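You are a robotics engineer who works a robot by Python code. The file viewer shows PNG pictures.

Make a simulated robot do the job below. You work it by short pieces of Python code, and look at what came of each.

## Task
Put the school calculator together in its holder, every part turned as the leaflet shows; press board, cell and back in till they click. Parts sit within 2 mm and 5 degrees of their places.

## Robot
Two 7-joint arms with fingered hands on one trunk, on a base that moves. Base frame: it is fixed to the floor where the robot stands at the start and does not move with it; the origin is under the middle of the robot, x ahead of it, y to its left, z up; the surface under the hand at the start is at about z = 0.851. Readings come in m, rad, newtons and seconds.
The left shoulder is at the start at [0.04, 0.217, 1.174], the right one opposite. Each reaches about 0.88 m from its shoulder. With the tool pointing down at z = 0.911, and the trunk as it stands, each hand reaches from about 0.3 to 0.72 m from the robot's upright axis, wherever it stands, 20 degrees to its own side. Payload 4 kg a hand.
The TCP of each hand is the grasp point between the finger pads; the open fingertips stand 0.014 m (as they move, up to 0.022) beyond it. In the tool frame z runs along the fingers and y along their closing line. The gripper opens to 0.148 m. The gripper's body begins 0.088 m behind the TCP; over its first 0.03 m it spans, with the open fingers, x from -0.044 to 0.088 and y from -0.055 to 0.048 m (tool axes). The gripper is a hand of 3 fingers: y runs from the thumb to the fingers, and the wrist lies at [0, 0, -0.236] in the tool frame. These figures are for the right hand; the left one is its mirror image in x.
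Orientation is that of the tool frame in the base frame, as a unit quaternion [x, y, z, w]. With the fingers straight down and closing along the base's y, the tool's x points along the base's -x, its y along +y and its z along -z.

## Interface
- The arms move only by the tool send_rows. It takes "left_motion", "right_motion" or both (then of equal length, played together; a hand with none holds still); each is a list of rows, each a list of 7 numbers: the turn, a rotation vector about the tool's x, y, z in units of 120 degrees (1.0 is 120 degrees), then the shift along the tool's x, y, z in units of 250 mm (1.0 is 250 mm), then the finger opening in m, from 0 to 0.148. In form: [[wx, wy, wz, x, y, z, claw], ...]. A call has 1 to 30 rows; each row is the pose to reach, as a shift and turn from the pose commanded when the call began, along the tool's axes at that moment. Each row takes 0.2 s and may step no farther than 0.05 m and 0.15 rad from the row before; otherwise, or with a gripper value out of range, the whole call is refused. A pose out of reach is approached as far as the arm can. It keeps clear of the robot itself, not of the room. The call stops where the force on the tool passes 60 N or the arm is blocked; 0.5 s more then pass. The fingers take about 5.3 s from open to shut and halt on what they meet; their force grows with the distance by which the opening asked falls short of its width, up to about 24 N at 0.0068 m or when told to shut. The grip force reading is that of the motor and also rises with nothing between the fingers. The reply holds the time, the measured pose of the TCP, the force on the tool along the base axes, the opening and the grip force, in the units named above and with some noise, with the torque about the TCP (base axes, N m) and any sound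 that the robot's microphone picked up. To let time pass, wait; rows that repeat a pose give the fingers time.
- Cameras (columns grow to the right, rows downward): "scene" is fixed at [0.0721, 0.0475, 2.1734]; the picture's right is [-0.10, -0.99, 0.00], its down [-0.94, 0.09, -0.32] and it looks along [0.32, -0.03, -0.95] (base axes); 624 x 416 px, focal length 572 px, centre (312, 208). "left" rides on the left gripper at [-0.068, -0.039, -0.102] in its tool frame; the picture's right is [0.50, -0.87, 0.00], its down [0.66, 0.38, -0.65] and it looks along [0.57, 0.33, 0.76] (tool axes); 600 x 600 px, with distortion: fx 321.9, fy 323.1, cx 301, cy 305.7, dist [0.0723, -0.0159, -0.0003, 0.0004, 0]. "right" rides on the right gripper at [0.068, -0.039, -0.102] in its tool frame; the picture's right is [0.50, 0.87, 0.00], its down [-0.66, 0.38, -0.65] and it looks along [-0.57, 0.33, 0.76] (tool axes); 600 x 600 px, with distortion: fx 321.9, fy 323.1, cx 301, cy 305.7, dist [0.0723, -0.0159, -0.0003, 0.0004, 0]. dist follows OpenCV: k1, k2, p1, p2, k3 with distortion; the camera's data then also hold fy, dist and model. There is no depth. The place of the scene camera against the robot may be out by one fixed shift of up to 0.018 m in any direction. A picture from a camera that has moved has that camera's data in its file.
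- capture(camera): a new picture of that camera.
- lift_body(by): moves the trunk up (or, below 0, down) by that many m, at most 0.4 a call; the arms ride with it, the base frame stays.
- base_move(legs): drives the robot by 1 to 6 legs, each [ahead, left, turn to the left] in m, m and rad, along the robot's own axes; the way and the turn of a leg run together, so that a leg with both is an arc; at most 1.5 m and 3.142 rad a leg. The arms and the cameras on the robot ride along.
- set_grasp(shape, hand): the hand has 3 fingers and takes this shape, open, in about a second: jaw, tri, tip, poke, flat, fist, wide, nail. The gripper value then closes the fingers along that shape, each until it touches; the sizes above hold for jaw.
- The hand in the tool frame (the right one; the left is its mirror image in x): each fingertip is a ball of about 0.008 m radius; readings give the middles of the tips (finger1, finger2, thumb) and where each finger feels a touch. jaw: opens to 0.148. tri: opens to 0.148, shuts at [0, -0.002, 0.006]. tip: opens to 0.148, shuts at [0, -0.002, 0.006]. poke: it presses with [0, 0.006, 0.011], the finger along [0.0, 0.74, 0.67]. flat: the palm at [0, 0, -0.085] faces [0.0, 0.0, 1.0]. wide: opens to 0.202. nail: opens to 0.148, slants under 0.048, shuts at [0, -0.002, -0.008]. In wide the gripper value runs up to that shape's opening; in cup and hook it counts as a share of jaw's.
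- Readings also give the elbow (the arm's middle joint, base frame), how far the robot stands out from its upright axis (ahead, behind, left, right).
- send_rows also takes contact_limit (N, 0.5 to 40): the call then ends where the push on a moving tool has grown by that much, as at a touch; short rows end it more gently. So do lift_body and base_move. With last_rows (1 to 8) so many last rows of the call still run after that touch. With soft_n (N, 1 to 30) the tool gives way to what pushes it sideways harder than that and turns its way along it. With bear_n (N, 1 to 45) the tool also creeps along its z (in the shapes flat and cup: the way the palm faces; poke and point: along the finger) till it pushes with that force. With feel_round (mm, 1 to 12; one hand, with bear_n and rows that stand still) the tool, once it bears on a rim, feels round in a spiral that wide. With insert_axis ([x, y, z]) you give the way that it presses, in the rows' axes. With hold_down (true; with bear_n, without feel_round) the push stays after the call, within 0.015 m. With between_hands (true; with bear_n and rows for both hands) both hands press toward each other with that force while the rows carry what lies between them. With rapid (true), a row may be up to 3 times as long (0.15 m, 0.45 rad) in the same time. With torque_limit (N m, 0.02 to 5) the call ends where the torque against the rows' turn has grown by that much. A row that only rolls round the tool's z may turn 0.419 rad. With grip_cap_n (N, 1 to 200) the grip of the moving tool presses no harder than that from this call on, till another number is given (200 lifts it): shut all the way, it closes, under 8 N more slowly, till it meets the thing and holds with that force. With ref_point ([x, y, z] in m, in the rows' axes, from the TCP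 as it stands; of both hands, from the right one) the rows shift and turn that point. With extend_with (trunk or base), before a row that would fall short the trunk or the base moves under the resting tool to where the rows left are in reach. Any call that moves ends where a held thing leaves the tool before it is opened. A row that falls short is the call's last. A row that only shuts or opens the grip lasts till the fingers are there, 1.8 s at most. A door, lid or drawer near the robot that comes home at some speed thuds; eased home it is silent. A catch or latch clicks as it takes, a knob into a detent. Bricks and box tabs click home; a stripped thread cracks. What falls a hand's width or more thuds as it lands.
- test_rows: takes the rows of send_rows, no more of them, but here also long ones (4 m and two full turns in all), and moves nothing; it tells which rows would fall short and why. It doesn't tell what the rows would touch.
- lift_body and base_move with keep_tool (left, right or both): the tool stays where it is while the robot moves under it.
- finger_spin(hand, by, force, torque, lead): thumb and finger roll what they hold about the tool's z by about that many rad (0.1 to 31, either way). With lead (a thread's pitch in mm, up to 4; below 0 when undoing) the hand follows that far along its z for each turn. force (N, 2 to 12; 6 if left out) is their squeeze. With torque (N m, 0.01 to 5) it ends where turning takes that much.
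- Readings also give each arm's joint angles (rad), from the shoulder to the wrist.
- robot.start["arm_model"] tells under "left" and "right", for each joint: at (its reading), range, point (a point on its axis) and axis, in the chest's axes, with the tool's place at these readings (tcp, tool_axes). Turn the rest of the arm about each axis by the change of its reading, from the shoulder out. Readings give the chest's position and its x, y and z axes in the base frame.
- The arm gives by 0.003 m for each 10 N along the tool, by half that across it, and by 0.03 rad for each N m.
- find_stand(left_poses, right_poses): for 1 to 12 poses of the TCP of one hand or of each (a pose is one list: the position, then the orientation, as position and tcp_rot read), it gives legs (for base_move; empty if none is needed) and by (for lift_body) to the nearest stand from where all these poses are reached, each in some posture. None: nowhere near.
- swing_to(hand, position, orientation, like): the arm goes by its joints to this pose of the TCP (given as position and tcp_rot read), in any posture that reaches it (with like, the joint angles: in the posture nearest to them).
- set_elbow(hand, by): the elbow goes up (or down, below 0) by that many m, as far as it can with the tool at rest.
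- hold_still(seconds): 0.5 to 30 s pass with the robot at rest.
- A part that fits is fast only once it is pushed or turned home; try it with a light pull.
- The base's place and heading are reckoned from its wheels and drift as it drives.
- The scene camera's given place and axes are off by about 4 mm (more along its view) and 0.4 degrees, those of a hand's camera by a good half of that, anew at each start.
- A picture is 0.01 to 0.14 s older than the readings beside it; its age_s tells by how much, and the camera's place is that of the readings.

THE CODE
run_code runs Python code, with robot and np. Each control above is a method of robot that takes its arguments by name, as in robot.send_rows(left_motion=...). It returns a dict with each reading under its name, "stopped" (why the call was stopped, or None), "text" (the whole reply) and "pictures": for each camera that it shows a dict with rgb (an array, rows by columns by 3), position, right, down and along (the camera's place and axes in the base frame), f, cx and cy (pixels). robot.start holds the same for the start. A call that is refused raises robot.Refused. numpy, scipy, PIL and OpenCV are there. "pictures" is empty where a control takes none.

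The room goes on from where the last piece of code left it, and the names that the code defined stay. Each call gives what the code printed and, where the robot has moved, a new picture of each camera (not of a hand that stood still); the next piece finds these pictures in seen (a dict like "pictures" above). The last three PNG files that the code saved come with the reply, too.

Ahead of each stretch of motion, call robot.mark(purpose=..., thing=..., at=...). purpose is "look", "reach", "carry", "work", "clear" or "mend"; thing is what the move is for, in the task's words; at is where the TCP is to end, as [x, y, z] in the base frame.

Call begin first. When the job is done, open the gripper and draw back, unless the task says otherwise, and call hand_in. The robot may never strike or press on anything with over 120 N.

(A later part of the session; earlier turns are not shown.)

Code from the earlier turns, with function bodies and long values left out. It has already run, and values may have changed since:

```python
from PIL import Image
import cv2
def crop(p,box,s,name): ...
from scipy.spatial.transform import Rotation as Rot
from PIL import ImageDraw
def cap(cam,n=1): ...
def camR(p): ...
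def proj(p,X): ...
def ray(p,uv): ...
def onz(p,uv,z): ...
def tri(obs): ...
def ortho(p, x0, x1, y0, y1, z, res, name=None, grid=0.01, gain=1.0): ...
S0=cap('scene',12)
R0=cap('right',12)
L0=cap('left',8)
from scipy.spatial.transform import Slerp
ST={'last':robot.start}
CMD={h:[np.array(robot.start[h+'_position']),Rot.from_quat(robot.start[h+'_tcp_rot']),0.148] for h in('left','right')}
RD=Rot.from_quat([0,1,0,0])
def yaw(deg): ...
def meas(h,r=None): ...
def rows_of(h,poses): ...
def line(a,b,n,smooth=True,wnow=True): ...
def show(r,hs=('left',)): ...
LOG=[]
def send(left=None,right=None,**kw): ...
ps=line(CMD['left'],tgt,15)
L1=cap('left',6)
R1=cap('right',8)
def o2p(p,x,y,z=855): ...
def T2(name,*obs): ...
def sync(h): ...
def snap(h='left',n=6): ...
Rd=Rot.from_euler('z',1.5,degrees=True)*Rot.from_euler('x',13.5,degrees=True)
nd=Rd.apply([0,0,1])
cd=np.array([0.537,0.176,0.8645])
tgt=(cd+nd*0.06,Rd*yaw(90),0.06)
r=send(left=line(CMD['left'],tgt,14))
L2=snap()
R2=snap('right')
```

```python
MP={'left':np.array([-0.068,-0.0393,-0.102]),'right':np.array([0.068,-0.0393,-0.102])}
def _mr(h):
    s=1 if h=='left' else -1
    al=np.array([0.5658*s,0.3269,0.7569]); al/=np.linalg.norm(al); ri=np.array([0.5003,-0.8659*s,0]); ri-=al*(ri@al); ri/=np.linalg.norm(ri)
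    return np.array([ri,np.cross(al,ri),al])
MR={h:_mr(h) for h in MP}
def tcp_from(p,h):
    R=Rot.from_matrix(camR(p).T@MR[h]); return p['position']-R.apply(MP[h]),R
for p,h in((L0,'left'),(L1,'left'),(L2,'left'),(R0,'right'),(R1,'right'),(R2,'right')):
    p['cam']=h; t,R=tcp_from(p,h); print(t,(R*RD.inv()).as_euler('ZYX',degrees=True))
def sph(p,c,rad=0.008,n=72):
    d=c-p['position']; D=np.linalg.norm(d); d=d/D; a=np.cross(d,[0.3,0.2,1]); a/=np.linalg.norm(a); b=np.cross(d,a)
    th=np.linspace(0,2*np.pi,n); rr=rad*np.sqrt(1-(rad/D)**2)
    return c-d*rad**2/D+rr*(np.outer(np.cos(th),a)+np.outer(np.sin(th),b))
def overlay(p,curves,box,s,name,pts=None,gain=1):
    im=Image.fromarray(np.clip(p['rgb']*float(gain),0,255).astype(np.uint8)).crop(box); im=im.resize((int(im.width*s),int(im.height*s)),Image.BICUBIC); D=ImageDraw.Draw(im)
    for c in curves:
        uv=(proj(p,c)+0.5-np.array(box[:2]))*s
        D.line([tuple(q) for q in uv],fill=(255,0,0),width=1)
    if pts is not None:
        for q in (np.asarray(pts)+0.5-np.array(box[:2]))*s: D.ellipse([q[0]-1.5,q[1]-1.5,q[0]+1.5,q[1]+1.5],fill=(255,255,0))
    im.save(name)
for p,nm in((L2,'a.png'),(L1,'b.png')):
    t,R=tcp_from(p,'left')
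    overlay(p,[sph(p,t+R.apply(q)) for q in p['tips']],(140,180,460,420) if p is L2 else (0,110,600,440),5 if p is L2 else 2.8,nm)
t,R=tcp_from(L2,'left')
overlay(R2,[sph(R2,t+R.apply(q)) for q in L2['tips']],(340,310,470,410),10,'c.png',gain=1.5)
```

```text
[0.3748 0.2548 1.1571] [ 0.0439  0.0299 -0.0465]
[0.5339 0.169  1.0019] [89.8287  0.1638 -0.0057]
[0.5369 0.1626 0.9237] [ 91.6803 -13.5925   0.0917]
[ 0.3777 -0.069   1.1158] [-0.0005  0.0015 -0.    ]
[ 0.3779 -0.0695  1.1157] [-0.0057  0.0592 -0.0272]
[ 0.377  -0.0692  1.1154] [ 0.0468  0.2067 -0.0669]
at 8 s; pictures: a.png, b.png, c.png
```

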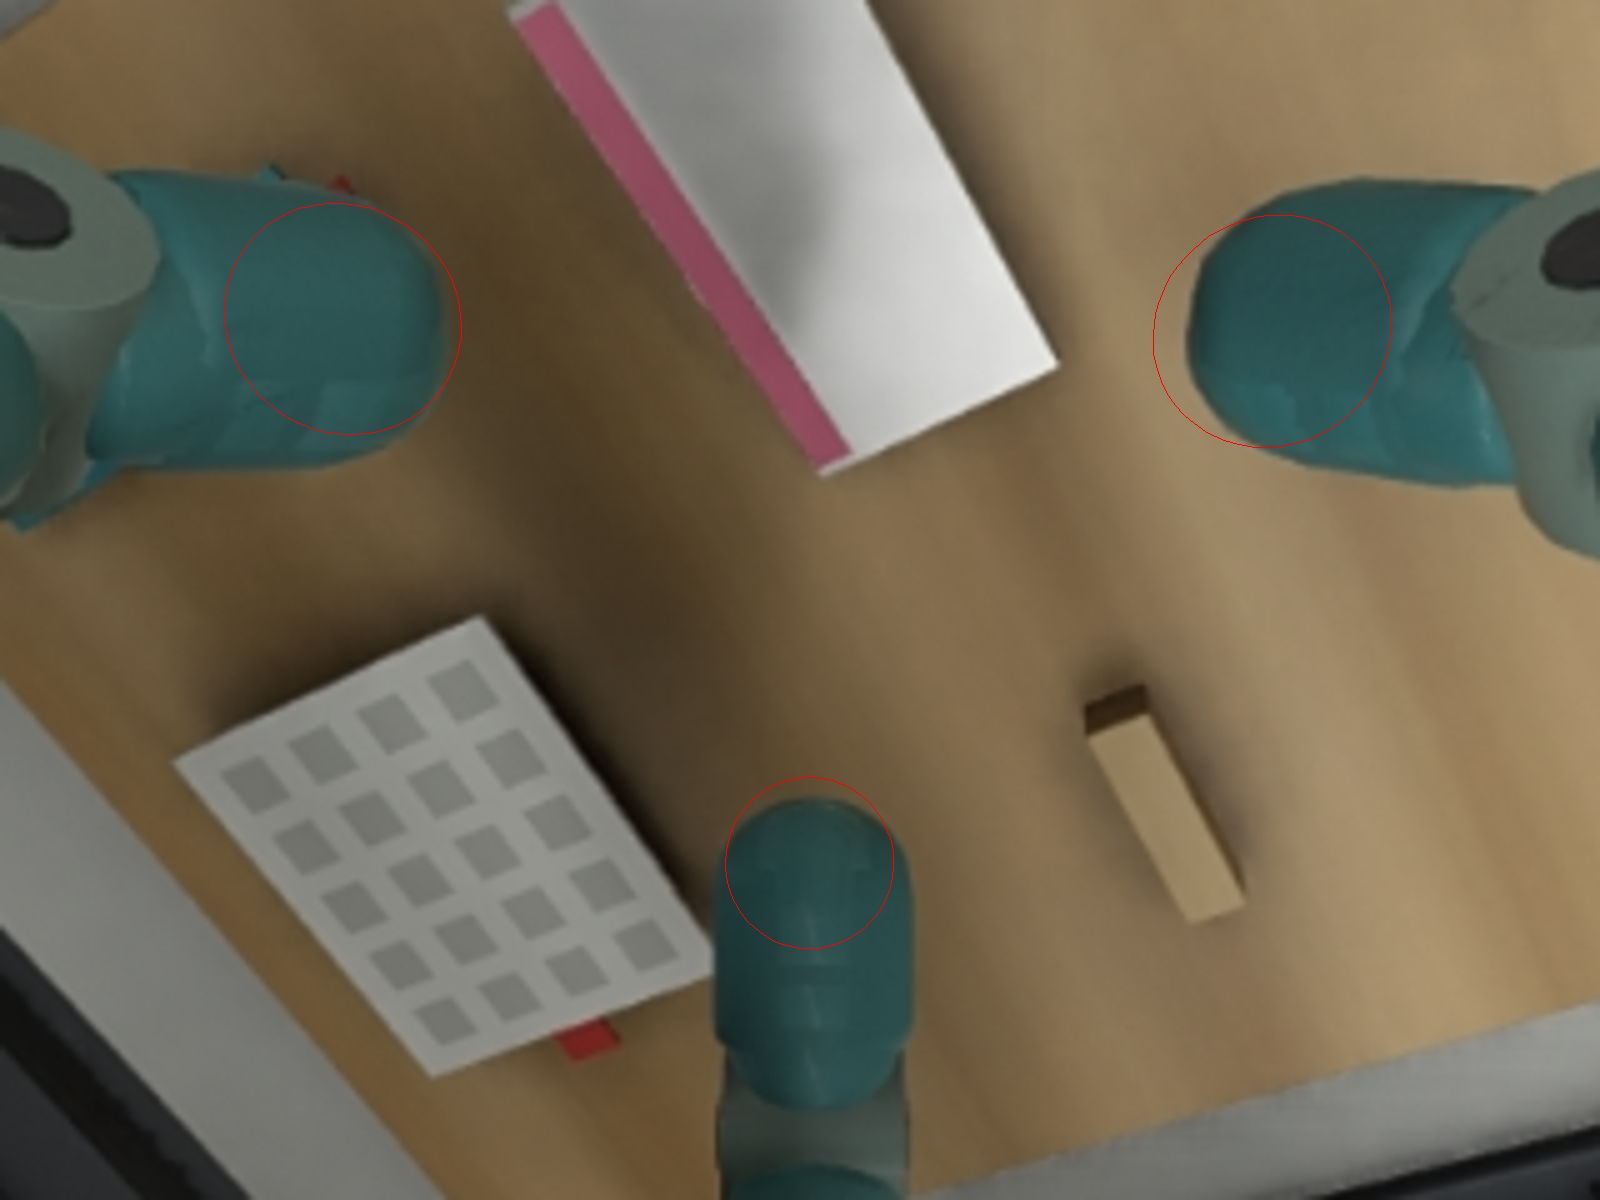

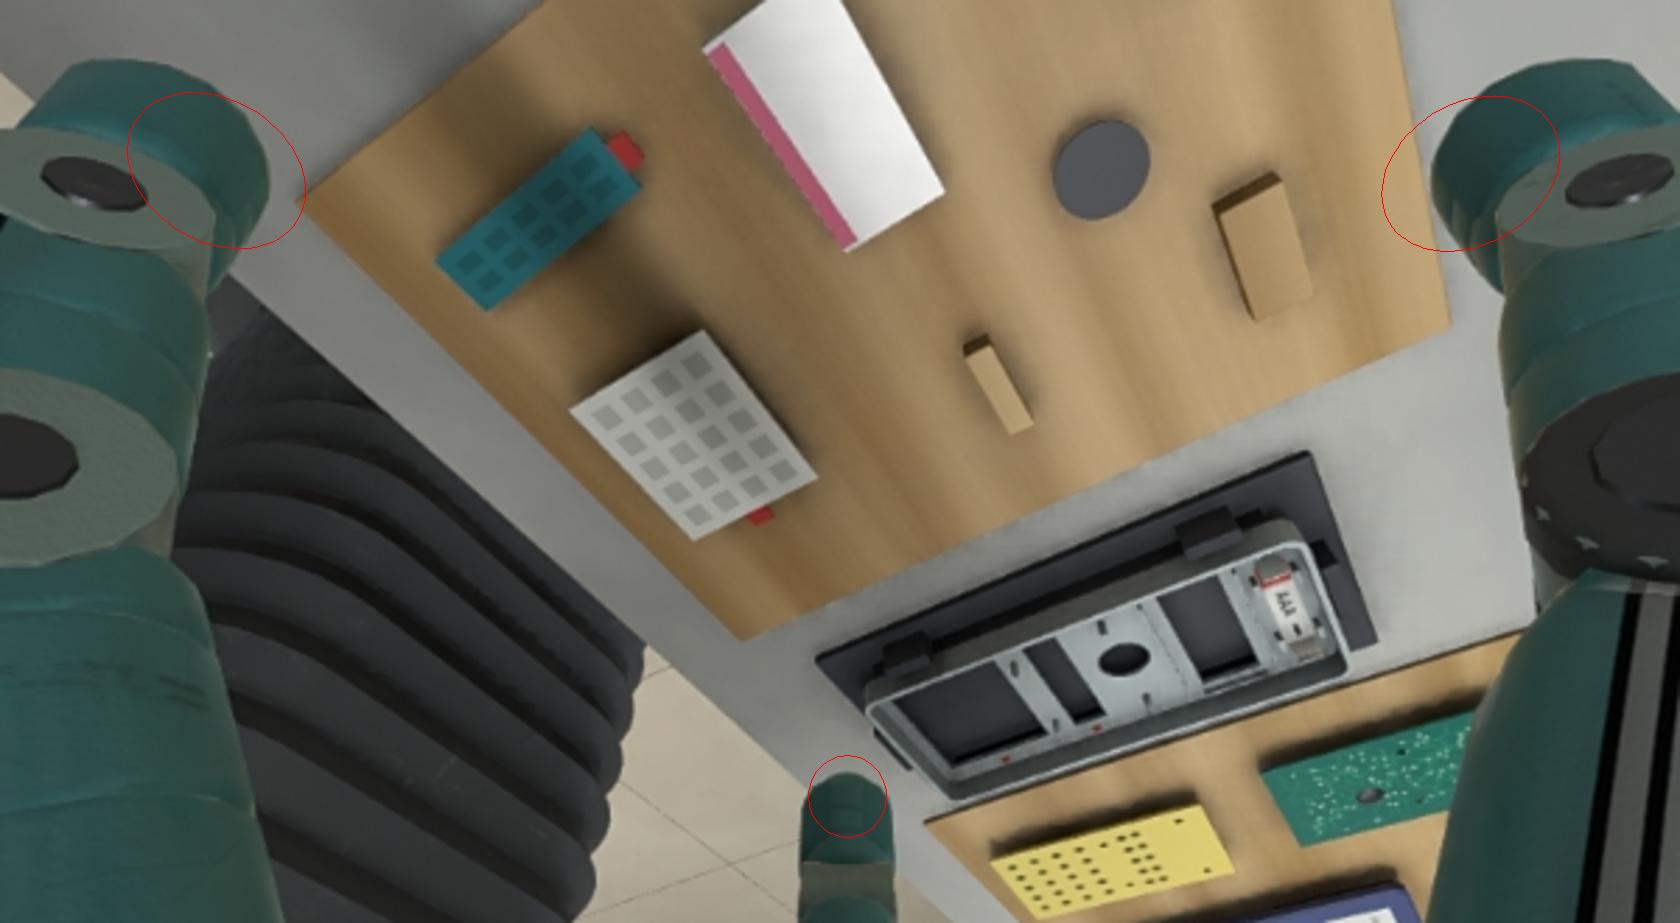

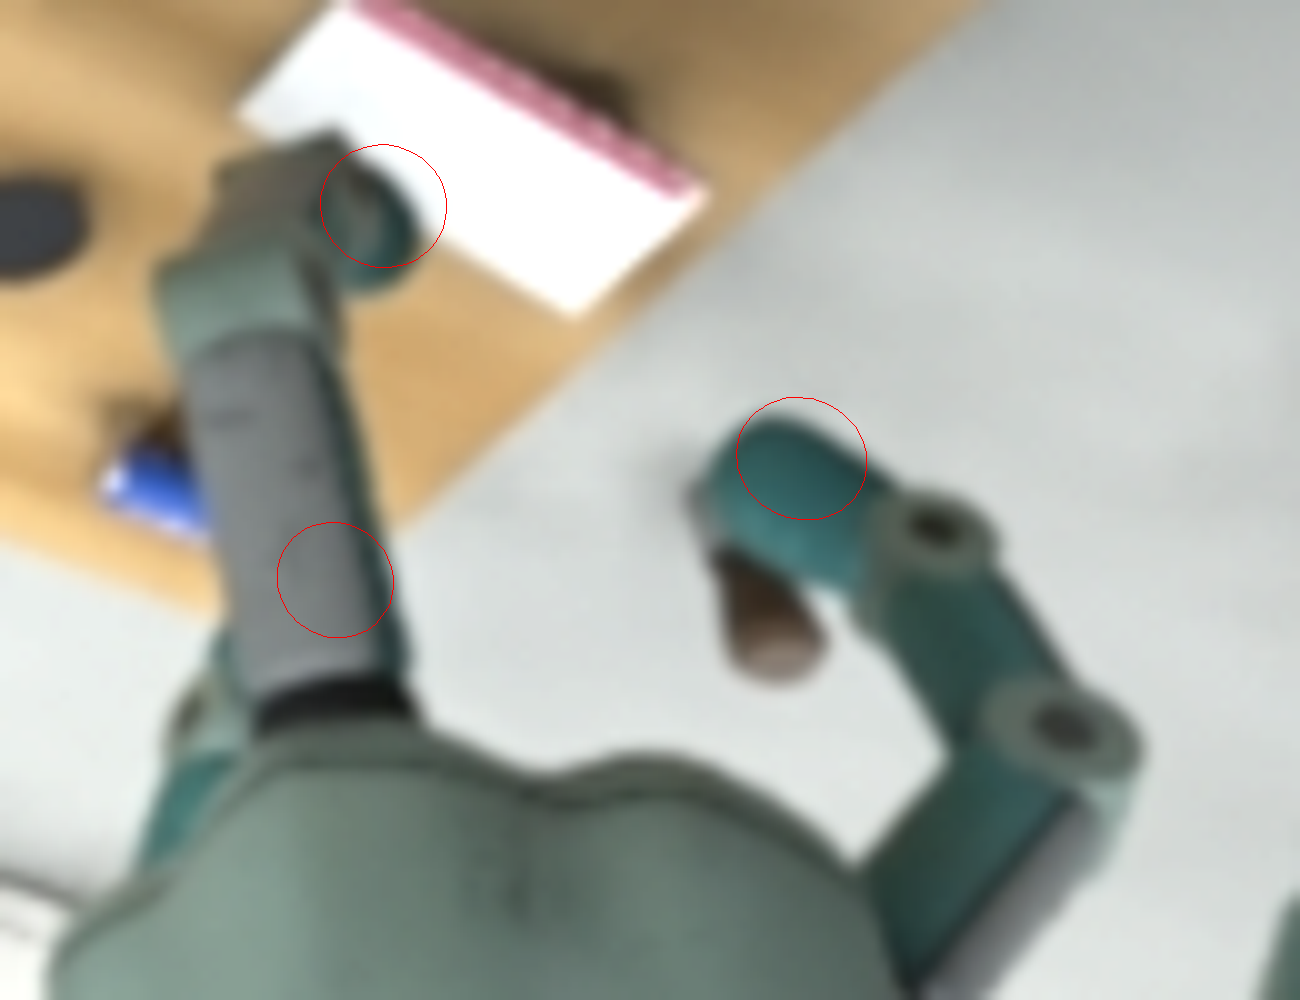

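```python
from scipy.optimize import least_squares
from scipy.ndimage import map_coordinates, gaussian_filter
PR={}; SIG={}; MU={}
def par(n,v,s=None): 
    PR[n]=float(v); MU[n]=float(v); SIG[n]=s
K6=['x','y','z','yaw','pit','rol']
def addpose(o,v,s=(None,)*6):
    for k,a,b in zip(K6,v,s): par(o+'.'+k,a,b)
def pn(o,ks=K6): return [o+'.'+k for k in ks]
def getpose(o):
    v=[PR[o+'.'+k] for k in K6]; return np.array(v[:3])/1000,Rot.from_euler('ZYX',v[3:],degrees=True)
def pv(o): return np.round([PR[o+'.'+k] for k in K6],2)
for h in('left','right'): addpose('m'+h,[0]*6,[1.5]*3+[0.2]*3)
IM={}
def reg(name,p):
    h=p['cam']; IM[name]=p; p['name']=name
    if h!='scene':
        t,R=tcp_from(p,h)
        if 'pose' in p:
            t=(t+p['pose'][0])/2; R=Rot.concatenate([R,p['pose'][1]]).mean([0.6,0.4])
        p['tcp']=(t,R); addpose(name,[0]*6,[0.4]*3+[0.08]*3)
    else: addpose(name,[0]*6,[15]*3+[0.4]*3)
def tcpc(p):
    t,R=p['tcp']; dt,dR=getpose(p['name']); return t+dt,dR*R
def cc(p):
    if isinstance(p,str): p=IM[p]
    q=dict(p); h=p['cam']
    if h=='scene':
        dt,dR=getpose(p['name']); q['position']=p['position']+dt; M=camR(p)@dR.as_matrix().T
    else:
        t,R=tcpc(p); mt,mR=getpose('m'+h)
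        q['position']=t+R.apply(MP[h]+mt); M=MR[h]@(R*mR).as_matrix().T
    q['right'],q['down'],q['along']=M; return q
def seg(a,b,n,m=0.12): 
    s=np.linspace(m,1-m,n)[:,None]; a=np.array(a,float); b=np.array(b,float)
    P=a*(1-s)+b*s; return np.hstack([P,np.tile((b-a)/np.linalg.norm(b-a),(n,1))])
def rect(u0,u1,v0,v1,z,nu,nv,m=0.12,sides='rfln'):
    d={'r':seg((u0,v0,z),(u1,v0,z),nu,m),'f':seg((u1,v0,z),(u1,v1,z),nv,m),'l':seg((u1,v1,z),(u0,v1,z),nu,m),'n':seg((u0,v1,z),(u0,v0,z),nv,m)}
    return np.vstack([d[s] for s in sides])
def circ(u,v,z,r,n):
    t=np.arange(n)*2*np.pi/n; return np.stack([u+r*np.cos(t),v+r*np.sin(t),0*t+z,-np.sin(t),np.cos(t),0*t],1)
def pol(A,s): return np.hstack([A,np.full((len(A),1),s)])   # +1: inside brighter, -1 darker, 0 colour
SH={}
for n,v in dict(rn=9.5,d0=21,d1=42,dw=28,f0=-31,f1=-18,fw=27.5,n0=-89,n1=-43,nw=27.5).items(): par('sh.'+n,v)
def g(n): return PR[n]
SH['shell']=lambda: pol(np.vstack([circ(0,0,0,g('sh.rn'),24),rect(g('sh.d0'),g('sh.d1'),-g('sh.dw'),g('sh.dw'),0,8,16),rect(g('sh.f0'),g('sh.f1'),-g('sh.fw'),g('sh.fw'),0,5,16),rect(g('sh.n0'),g('sh.n1'),-g('sh.nw'),g('sh.nw'),0,14,16)]),-1)
par('di.a',15.5);par('di.b',32)
SH['disp']=lambda: pol(rect(-g('di.a'),g('di.a'),-g('di.b'),g('di.b'),0,12,20),0)
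par('nu.a',25.5);par('nu.b',30.7);par('nu.pu',11.3);par('nu.pv',11.1);par('nu.su',3.4);par('nu.sv',3.7)
SH['numq']=lambda: pol(np.vstack([rect(i*g('nu.pu')-g('nu.su'),i*g('nu.pu')+g('nu.su'),j*g('nu.pv')-g('nu.sv'),j*g('nu.pv')+g('nu.sv'),0,2,2,0.35) for i in(-1.5,-.5,.5,1.5) for j in range(-2,3)]),-1)
SH['numo']=lambda: pol(rect(-g('nu.a'),g('nu.a'),-g('nu.b'),g('nu.b'),0,16,16),0)
SH['num']=lambda: np.vstack([SH['numo'](),SH['numq']()])
par('lm.a',127);par('lm.b',100)
SH['lmat']=lambda: pol(rect(-g('lm.a'),g('lm.a'),-g('lm.b'),g('lm.b'),0,30,30,0.03),0)
par('dk.r',12)
SH['disc']=lambda: pol(circ(0,0,0,g('dk.r'),36),0)
def world(o,shape):
    A=SH[shape](); t,R=getpose(o); return R.apply(A[:,:3]/1000)+t,R.apply(A[:,3:6]),A[:,6]
def inpoly(uv,polys):
    m=np.zeros(len(uv),bool)
    for P_ in polys:
        P_=np.array(P_,np.float32); m|=np.array([cv2.pointPolygonTest(P_,(float(a),float(b)),False)>=0 for a,b in uv])
    return m
def measure(im,o,shape,rng,sel=None,thr=3):
    p=cc(im); X,Tn,po=world(o,shape); uv=proj(p,X); t=proj(p,X+Tn*1e-4)-uv; t/=np.linalg.norm(t,axis=1)[:,None]+1e-12
    n=np.stack([t[:,1],-t[:,0]],1)   # inward
    s=np.arange(-rng-1,rng+1.01,0.25); Q=uv[:,None,:]+s[None,:,None]*n[:,None,:]
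    if 'f32' not in IM[im]: IM[im]['f32']=gaussian_filter(IM[im]['rgb'].astype(np.float32),(0.5,0.5,0))
    F=IM[im]['f32']
    V=np.mean([cv2.remap(F,(Q[...,0]+k*t[:,None,0]).astype(np.float32),(Q[...,1]+k*t[:,None,1]).astype(np.float32),cv2.INTER_CUBIC) for k in(-1,0,1)],0)
    G=V[:,4:]-V[:,:-4]; s2=s[2:-2]
    Gm=np.where(po[:,None]==0,np.linalg.norm(G,axis=2)/1.7,po[:,None]*G.mean(2))
    i=np.argmax(Gm[:,1:-1],1)+1; a=np.arange(len(i)); y0,y1,y2=Gm[a,i-1],Gm[a,i],Gm[a,i+1]
    ok=(y1>thr)&(y1>=y0)&(y1>=y2); d=s2[i]+0.25*np.clip(0.5*(y0-y2)/(y0-2*y1+y2-1e-9),-1,1)
    H,W=F.shape[:2]; ok&=(uv[:,0]>4)&(uv[:,0]<W-5)&(uv[:,1]>4)&(uv[:,1]<H-5)
    if 'ex' in p: ok&=~inpoly(uv,p['ex'])
    if 'mask' in p: ok&=~p['mask'][np.clip(uv[:,1].round().astype(int),0,H-1),np.clip(uv[:,0].round().astype(int),0,W-1)]
    if sel is not None: ok&=sel(SH[shape](),uv)
    return dict(im=im,o=o,shape=shape,idx=np.where(ok)[0],uv=(uv+d[:,None]*n)[ok],n=n[ok])
WT={'left':0.35,'right':0.6,'scene':0.5}
def solve(pairs,free,rngs=(5,3,2),pts=(),verbose=True):
    for rng in rngs:
        ms=[measure(q[0],q[1],q[2],rng,*q[3:]) for q in pairs]
        def f(x,parts=False):
            for n,v in zip(free,x): PR[n]=v
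            C={};Wd={};out=[];raw=[]
            for m in ms:
                if m['im'] not in C: C[m['im']]=cc(m['im'])
                k=(m['o'],m['shape'])
                if k not in Wd: Wd[k]=world(*k)[0]
                e=((proj(C[m['im']],Wd[k][m['idx']])-m['uv'])*m['n']).sum(1); raw.append(e)
                e=e/WT[IM[m['im']]['cam']]
                out.append(np.sign(e)*np.sqrt(2*np.log1p(e*e/2)) if rng<=3 else np.sign(e)*np.sqrt(8*(np.sqrt(1+e*e/4)-1)))
            if parts: return raw
            for im,fn,uv,sg in pts:
                if im not in C: C[im]=cc(im)
                out.append((proj(C[im],fn())-uv)/sg)
            out.append(np.array([(PR[n]-MU[n])/(SIG[n] or 50) for n in free]))
            return np.concatenate(out)
        x0=np.array([PR[n] for n in free])
        so=least_squares(lambda d:f(x0+d-1),np.ones(len(free)),diff_step=1e-4,max_nfev=25); raw=f(x0+so.x-1,True)
    sd=np.sqrt(np.diag(np.linalg.pinv(so.jac.T@so.jac))); ST['sd']=dict(zip(free,sd)); ST['ms']=ms
    if verbose:
        print('; '.join('%s/%s n=%d med=%.2f'%(m['im'],m['shape'],len(e),np.median(abs(e)) if len(e) else -1) for m,e in zip(ms,raw)))
def rep(names): print(', '.join('%s=%.2f(%.2f)'%(n,PR[n],ST['sd'].get(n,0)) for n in names))
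def viz(im,objs,box,s,name,gain=1,extra=()):
    p=cc(im); I=Image.fromarray(np.clip(p['rgb']*float(gain),0,255).astype(np.uint8)).crop(box); I=I.resize((int(I.width*s),int(I.height*s)),Image.BICUBIC); D=ImageDraw.Draw(I)
    for o,sh in objs:
        for q in (proj(p,world(o,sh)[0])+0.5-np.array(box[:2]))*s: D.ellipse([q[0]-1.2,q[1]-1.2,q[0]+1.2,q[1]+1.2],fill=(255,0,0))
    for c in extra: D.line([tuple(q) for q in (proj(p,c)+0.5-np.array(box[:2]))*s],fill=(255,255,0))
    I.save(name)
S0['cam']='scene'; R0['pose']=meas('right',robot.start)
for n,p in(('L1',L1),('L2',L2),('R0',R0),('S0',S0)): reg(n,p)
addpose('shell',[537,-45.7,867.5,1.4,0,0]); addpose('disp',[538,176,864.5,1,0,13.5]); addpose('num',[455.5,118.3,868,1.3,0,0]); addpose('lmat',[533.5,129.5,854.5,1.4,0,0]); addpose('disc',[592,130,858.3,0,0,0])
L2['ex']=[[(0,235),(100,195),(235,210),(235,280),(90,320),(130,600),(0,600)],[(370,210),(500,205),(600,240),(600,600),(485,600),(495,440),(545,330),(372,280)],[(278,335),(328,335),(338,600),(268,600)]]
S0['ex']=[[(328,158),(560,150),(560,416),(328,416)],[(200,222),(232,235),(232,252),(200,250)]]
L1['ex']=[[(508,125),(600,125),(600,600),(485,600),(540,330)]]
# rough start by points
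def fp(o,u,v,z=0): return lambda: getpose(o)[0]+getpose(o)[1].apply(np.array([u() if callable(u) else u,v() if callable(v) else v,z])/1000)
pts=[]
for im,q in(('L1',[(140+761/5,70+128/5),(140+988/5,70+543/5),(140+809/5,70+652/5),(140+553/5,70+290/5)]),('L2',[(100+587/3,443/3),(100+755/3,759/3),(100+613/3,826/3),(100+425/3,547/3)])):
    for (a,b),uv in zip(((1,1),(1,-1),(-1,-1),(-1,1)),q): pts.append((im,fp('disp',15.5*a,32*b),np.array(uv)-0.5,1))
for (a,b),xy in zip(((1,1),(1,-1),(-1,-1),(-1,1)),((561.5,212),(552.5,138),(522,137),(529.5,211))): pts.append(('R0',fp('disp',15.5*a,32*b),o2p(R0,*xy,865),1))
for im,uv in(('L1',o2p(L1,533.5,-58.3)),('R0',o2p(R0,544,-45.2,860)),('L2',np.array([431,478.5]))): pts.append((im,fp('shell',0,0),uv,1))
for im,uv in(('L1',o2p(L1,405.3,28.5)),('R0',o2p(R0,411,25)),('L2',np.array([247,441])),('S0',o2p(S0,396.5,35.5))): pts.append((im,fp('lmat',-128,-100),uv,1))
for im,uv in(('L1',o2p(L1,662.5,34.5)),('R0',o2p(R0,665,31.5)),('S0',o2p(S0,651,42))): pts.append((im,fp('lmat',128,-100),uv,1))
for im,uv in(('L1',o2p(L1,472.5,147)),('R0',o2p(R0,484.5,149.5,865)),('L2',np.array([100+409/3,909/3])),('S0',o2p(S0,472.5,158.5))): pts.append((im,fp('num',25.5,30.7),uv,1))
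for im,uv in(('L1',o2p(L1,590.5,130)),('R0',o2p(R0,589.5,124.5,865)),('S0',o2p(S0,580.5,138.3))): pts.append((im,fp('disc',0,0),uv,1))
cams=pn('mleft')+pn('mright')+pn('L1')+pn('L2')+pn('R0')+pn('S0')
solve([],cams+pn('disp')+pn('shell',K6[:3])+pn('lmat',K6[:4])+pn('num',K6[:3])+pn('disc',K6[:3]),rngs=(5,),pts=pts)
notleft=lambda A,uv: A[:,1]<22
pairs=[(i,o,o) for i in('L1','L2','R0') for o in('disp','num','lmat')]+[('S0','lmat','lmat'),('S0','num','numo'),('S0','disc','disc'),('L1','disc','disc'),('R0','disc','disc'),('L1','shell','shell',notleft),('L2','shell','shell',notleft),('R0','shell','shell',lambda A,uv:A[:,0]>-85)]
dims=[n for n in PR if n[:3] in('sh.','di.','nu.','lm.','dk.')]
fr=cams+pn('disp')+pn('shell',K6[:4])+pn('lmat',K6[:4])+pn('num',K6[:4])+pn('disc',K6[:3])+dims
import time; t0=time.time(); solve(pairs,fr,rngs=(3.5,2)); print(time.time()-t0)
for o in('mleft','mright','L1','L2','R0','S0','disp','shell','lmat','num','disc'): rep(pn(o))
rep(dims)
ob=[(o,o) for o in('disp','num','lmat','shell','disc')]
viz('L2',ob,(150,120,520,560),3.5,'a.png'); viz('R0',ob,(190,150,490,390),5,'b.png')
```

```text
L1/disp n=64 med=0.06; L1/num n=224 med=0.06; L1/lmat n=104 med=0.08; L2/disp n=64 med=0.08; L2/num n=221 med=0.05; L2/lmat n=78 med=0.13; R0/disp n=58 med=0.13; R0/num n=224 med=0.10; R0/lmat n=120 med=0.15; S0/lmat n=113 med=0.14; S0/numo n=64 med=0.07; S0/disc n=36 med=0.22; L1/disc n=34 med=0.13; R0/disc n=36 med=0.15; L1/shell n=147 med=0.06; L2/shell n=126 med=0.10; R0/shell n=158 med=0.22
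5.841034889221191
mleft.x=3.62(1.06), mleft.y=-1.31(1.24), mleft.z=2.97(1.02), mleft.yaw=-0.18(0.13), mleft.pit=-0.06(0.07), mleft.rol=-0.03(0.07)
mright.x=1.19(1.24), mright.y=1.92(1.31), mright.z=-1.68(1.11), mright.yaw=-0.07(0.13), mright.pit=0.11(0.10), mright.rol=0.26(0.10)
L1.x=-0.30(0.29), L1.y=-0.57(0.32), L1.z=0.30(0.33), L1.yaw=0.01(0.06), L1.pit=-0.01(0.06), L1.rol=-0.05(0.06)
L2.x=0.39(0.29), L2.y=0.45(0.31), L2.z=-0.41(0.35), L2.yaw=0.01(0.06), L2.pit=0.03(0.06), L2.rol=0.07(0.06)
R0.x=-0.08(0.40), R0.y=0.14(0.40), R0.z=0.12(0.39), R0.yaw=0.00(0.08), R0.pit=0.02(0.08), R0.rol=-0.05(0.08)
S0.x=10.16(5.10), S0.y=-5.95(6.27), S0.z=-3.22(5.08), S0.yaw=-0.06(0.15), S0.pit=-0.09(0.23), S0.rol=-0.15(0.27)
disp.x=537.87(1.19), disp.y=174.02(1.04), disp.z=864.62(1.36), disp.yaw=1.60(0.18), disp.pit=-0.68(0.49), disp.rol=13.06(0.33)
shell.x=537.32(1.20), shell.y=-45.90(1.21), shell.z=866.50(1.35), shell.yaw=1.64(0.15), shell.pit=0.00(0.00), shell.rol=0.00(0.00)
lmat.x=532.30(1.17), lmat.y=128.49(1.03), lmat.z=854.06(1.37), lmat.yaw=1.62(0.13), lmat.pit=0.00(0.00), lmat.rol=0.00(0.00)
num.x=455.32(1.12), num.y=116.74(1.02), num.z=867.75(1.33), num.yaw=1.64(0.14), num.pit=0.00(0.00), num.rol=0.00(0.00)
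disc.x=591.04(1.24), disc.y=128.28(1.06), disc.z=858.61(1.39), disc.yaw=0.00(0.00), disc.pit=0.00(0.00), disc.rol=0.00(0.00)
sh.rn=9.38(0.06), sh.d0=21.22(0.12), sh.d1=42.91(0.18), sh.dw=28.66(0.17), sh.f0=-30.66(0.14), sh.f1=-17.21(0.11), sh.fw=27.62(0.18), sh.n0=-87.53(0.34), sh.n1=-42.26(0.18), sh.nw=27.63(0.15), di.a=15.60(0.07), di.b=31.59(0.14), nu.a=25.37(0.10), nu.b=30.27(0.11), nu.pu=11.31(0.05), nu.pv=11.03(0.04), nu.su=3.42(0.03), nu.sv=3.65(0.03), lm.a=127.91(0.46), lm.b=100.17(0.36), dk.r=12.10(0.07)
at 8 s; pictures: a.png, b.png
```

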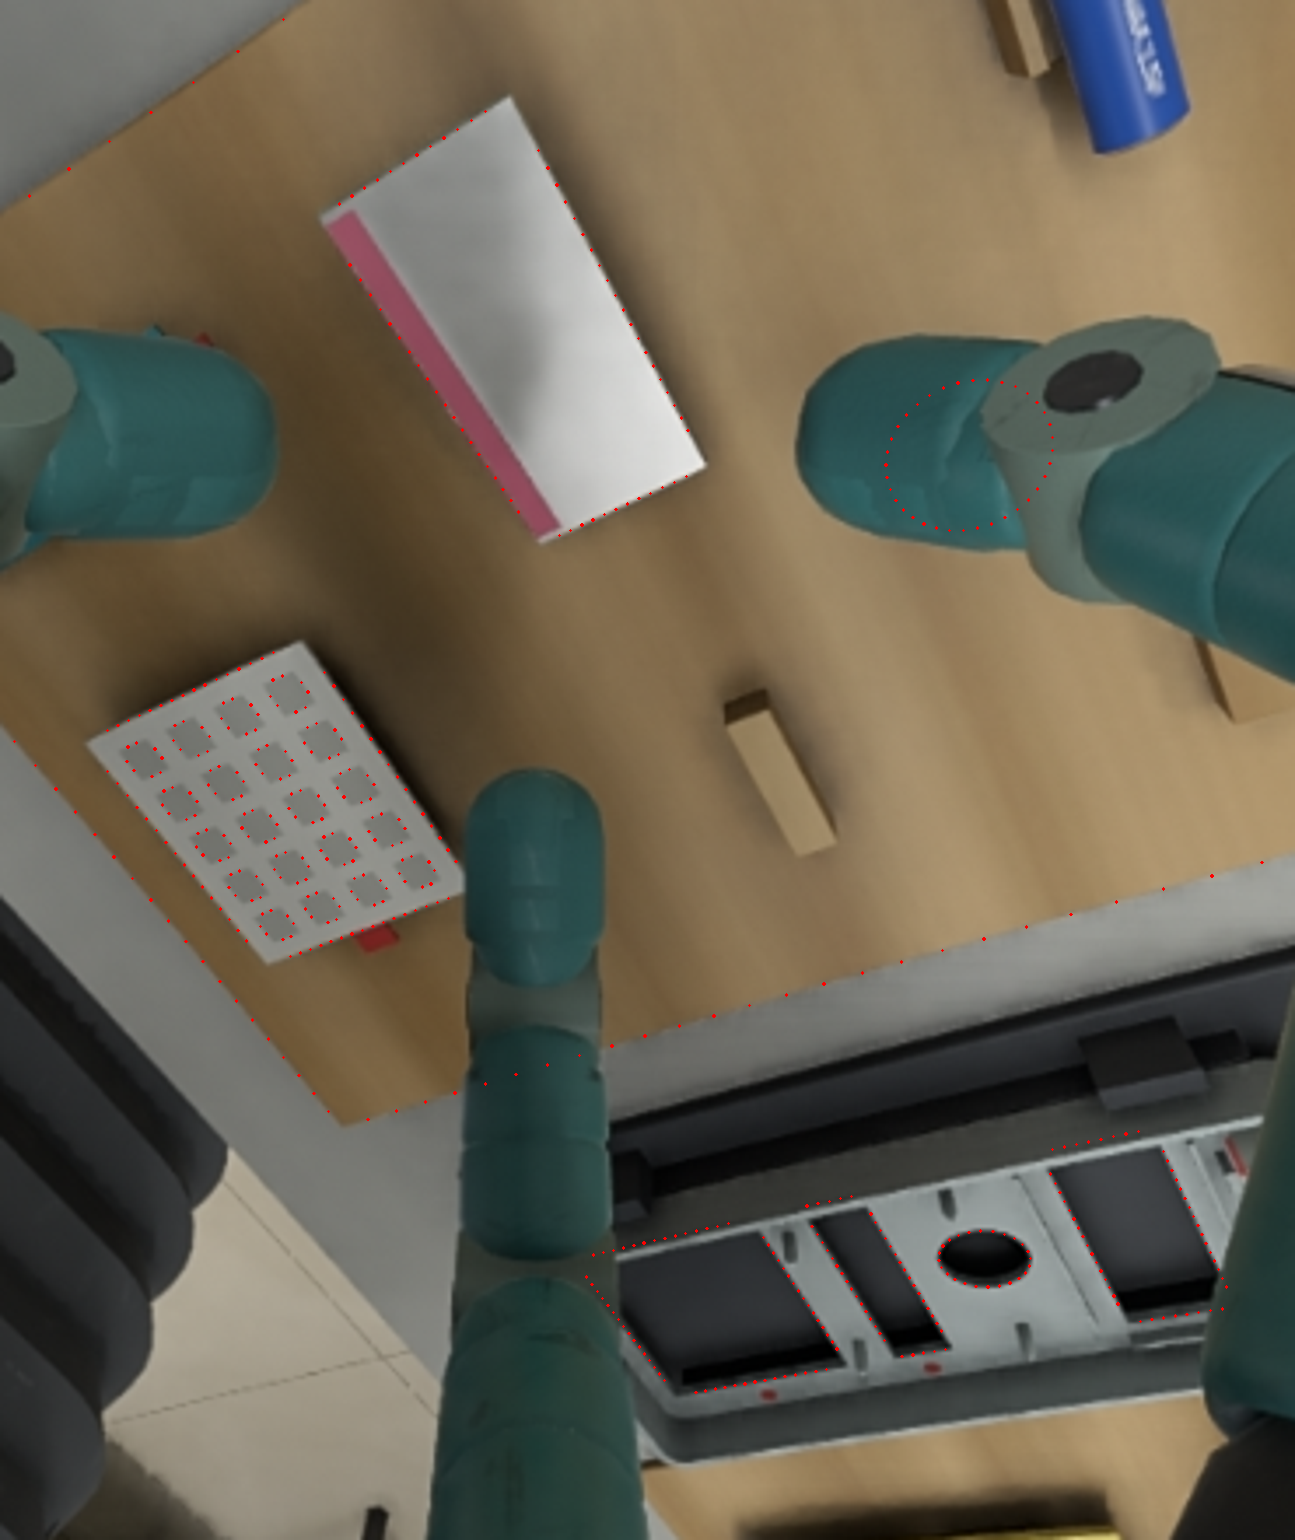

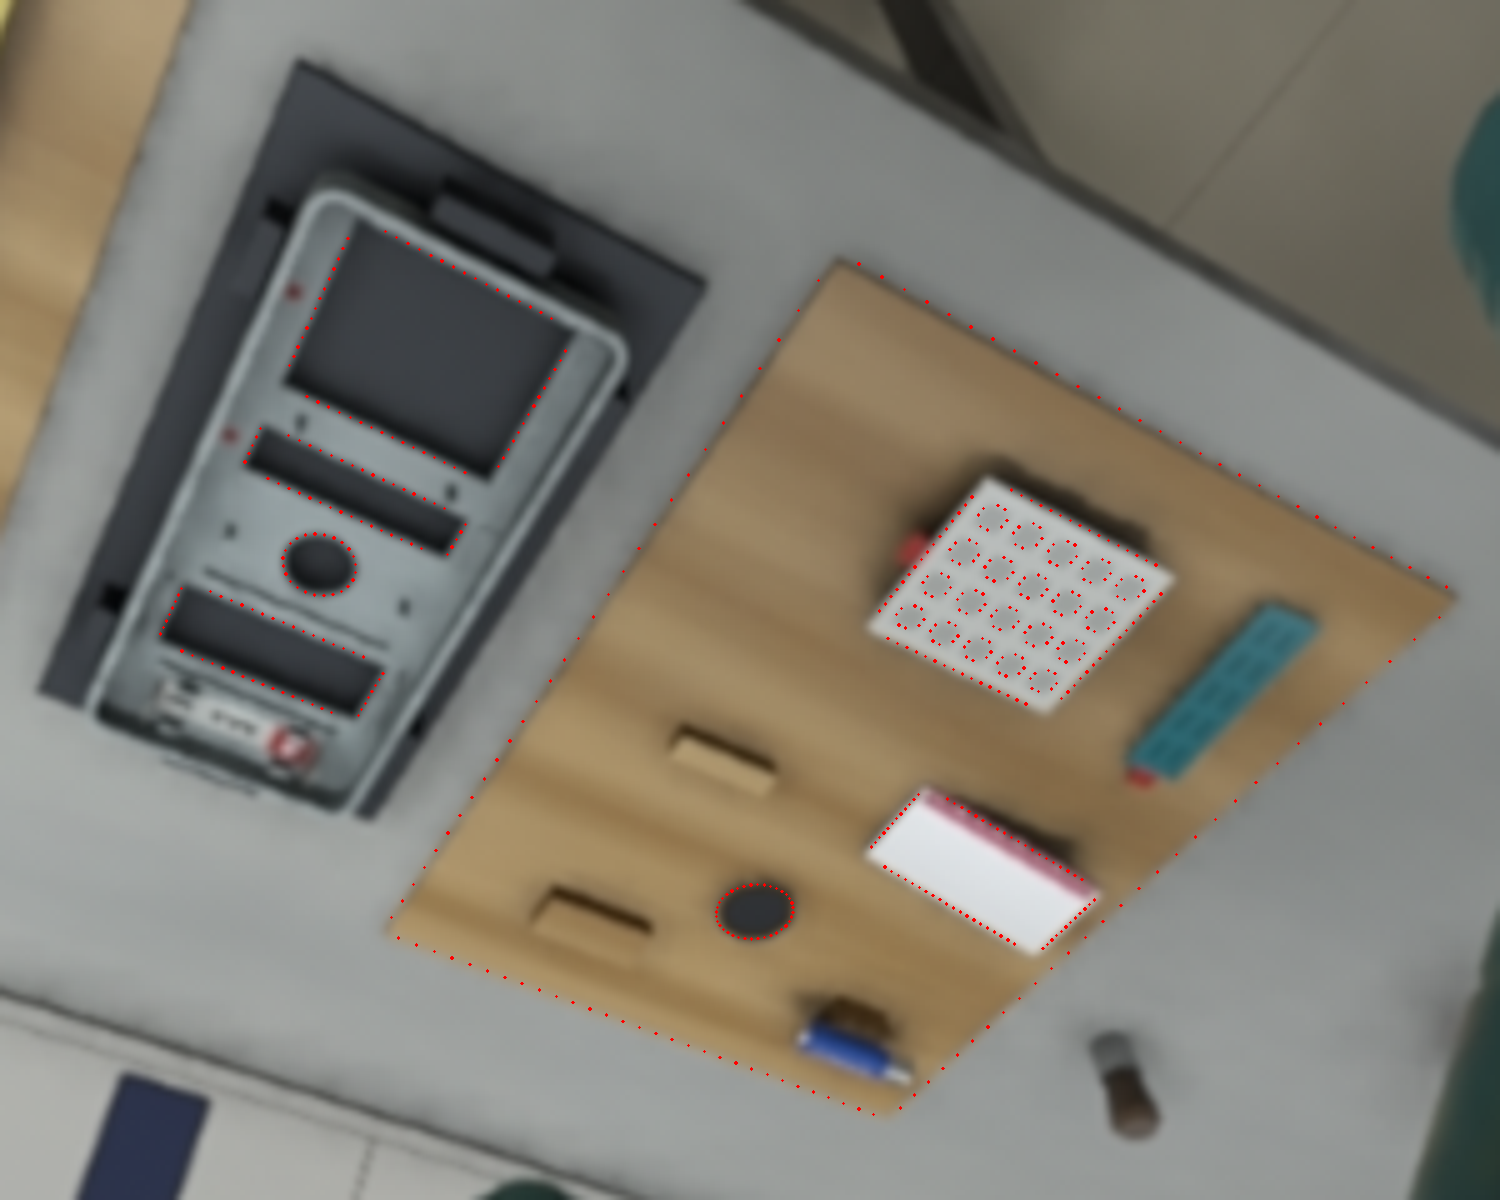

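```python
def tipc(im,rad=0.008):
    p=cc(im); t,R=tcpc(IM[im]); return [sph(p,t+R.apply(q),rad) for q in p['tips']]
R0['tips']=np.array(robot.start['right_fingertips'])
viz('L2',[],(140,180,460,420),4,'a1.png',extra=tipc('L2'))
viz('L1',[],(0,110,600,440),2.13,'a2.png',extra=tipc('L1'))
viz('R0',[],(0,110,600,440),2.13,'a3.png',extra=tipc('R0'))
def stack(names,out,ax=0):
    ims=[Image.open(n) if isinstance(n,str) else n for n in names]
    W=max(i.width for i in ims) if ax==0 else sum(i.width for i in ims); H=sum(i.height for i in ims) if ax==0 else max(i.height for i in ims)
    I=Image.new('RGB',(W,H)); o=0
    for i in ims: I.paste(i,(0,o) if ax==0 else (o,0)); o+=i.height if ax==0 else i.width
    I.save(out)
import os
Image.open('a1.png').save('a.png'); stack(['a2.png','a3.png'],'b.png')
crop(L2,(320,400,520,550),8,'c.png')
```

```text
at 8 s; pictures: a.png, b.png, c.png
```

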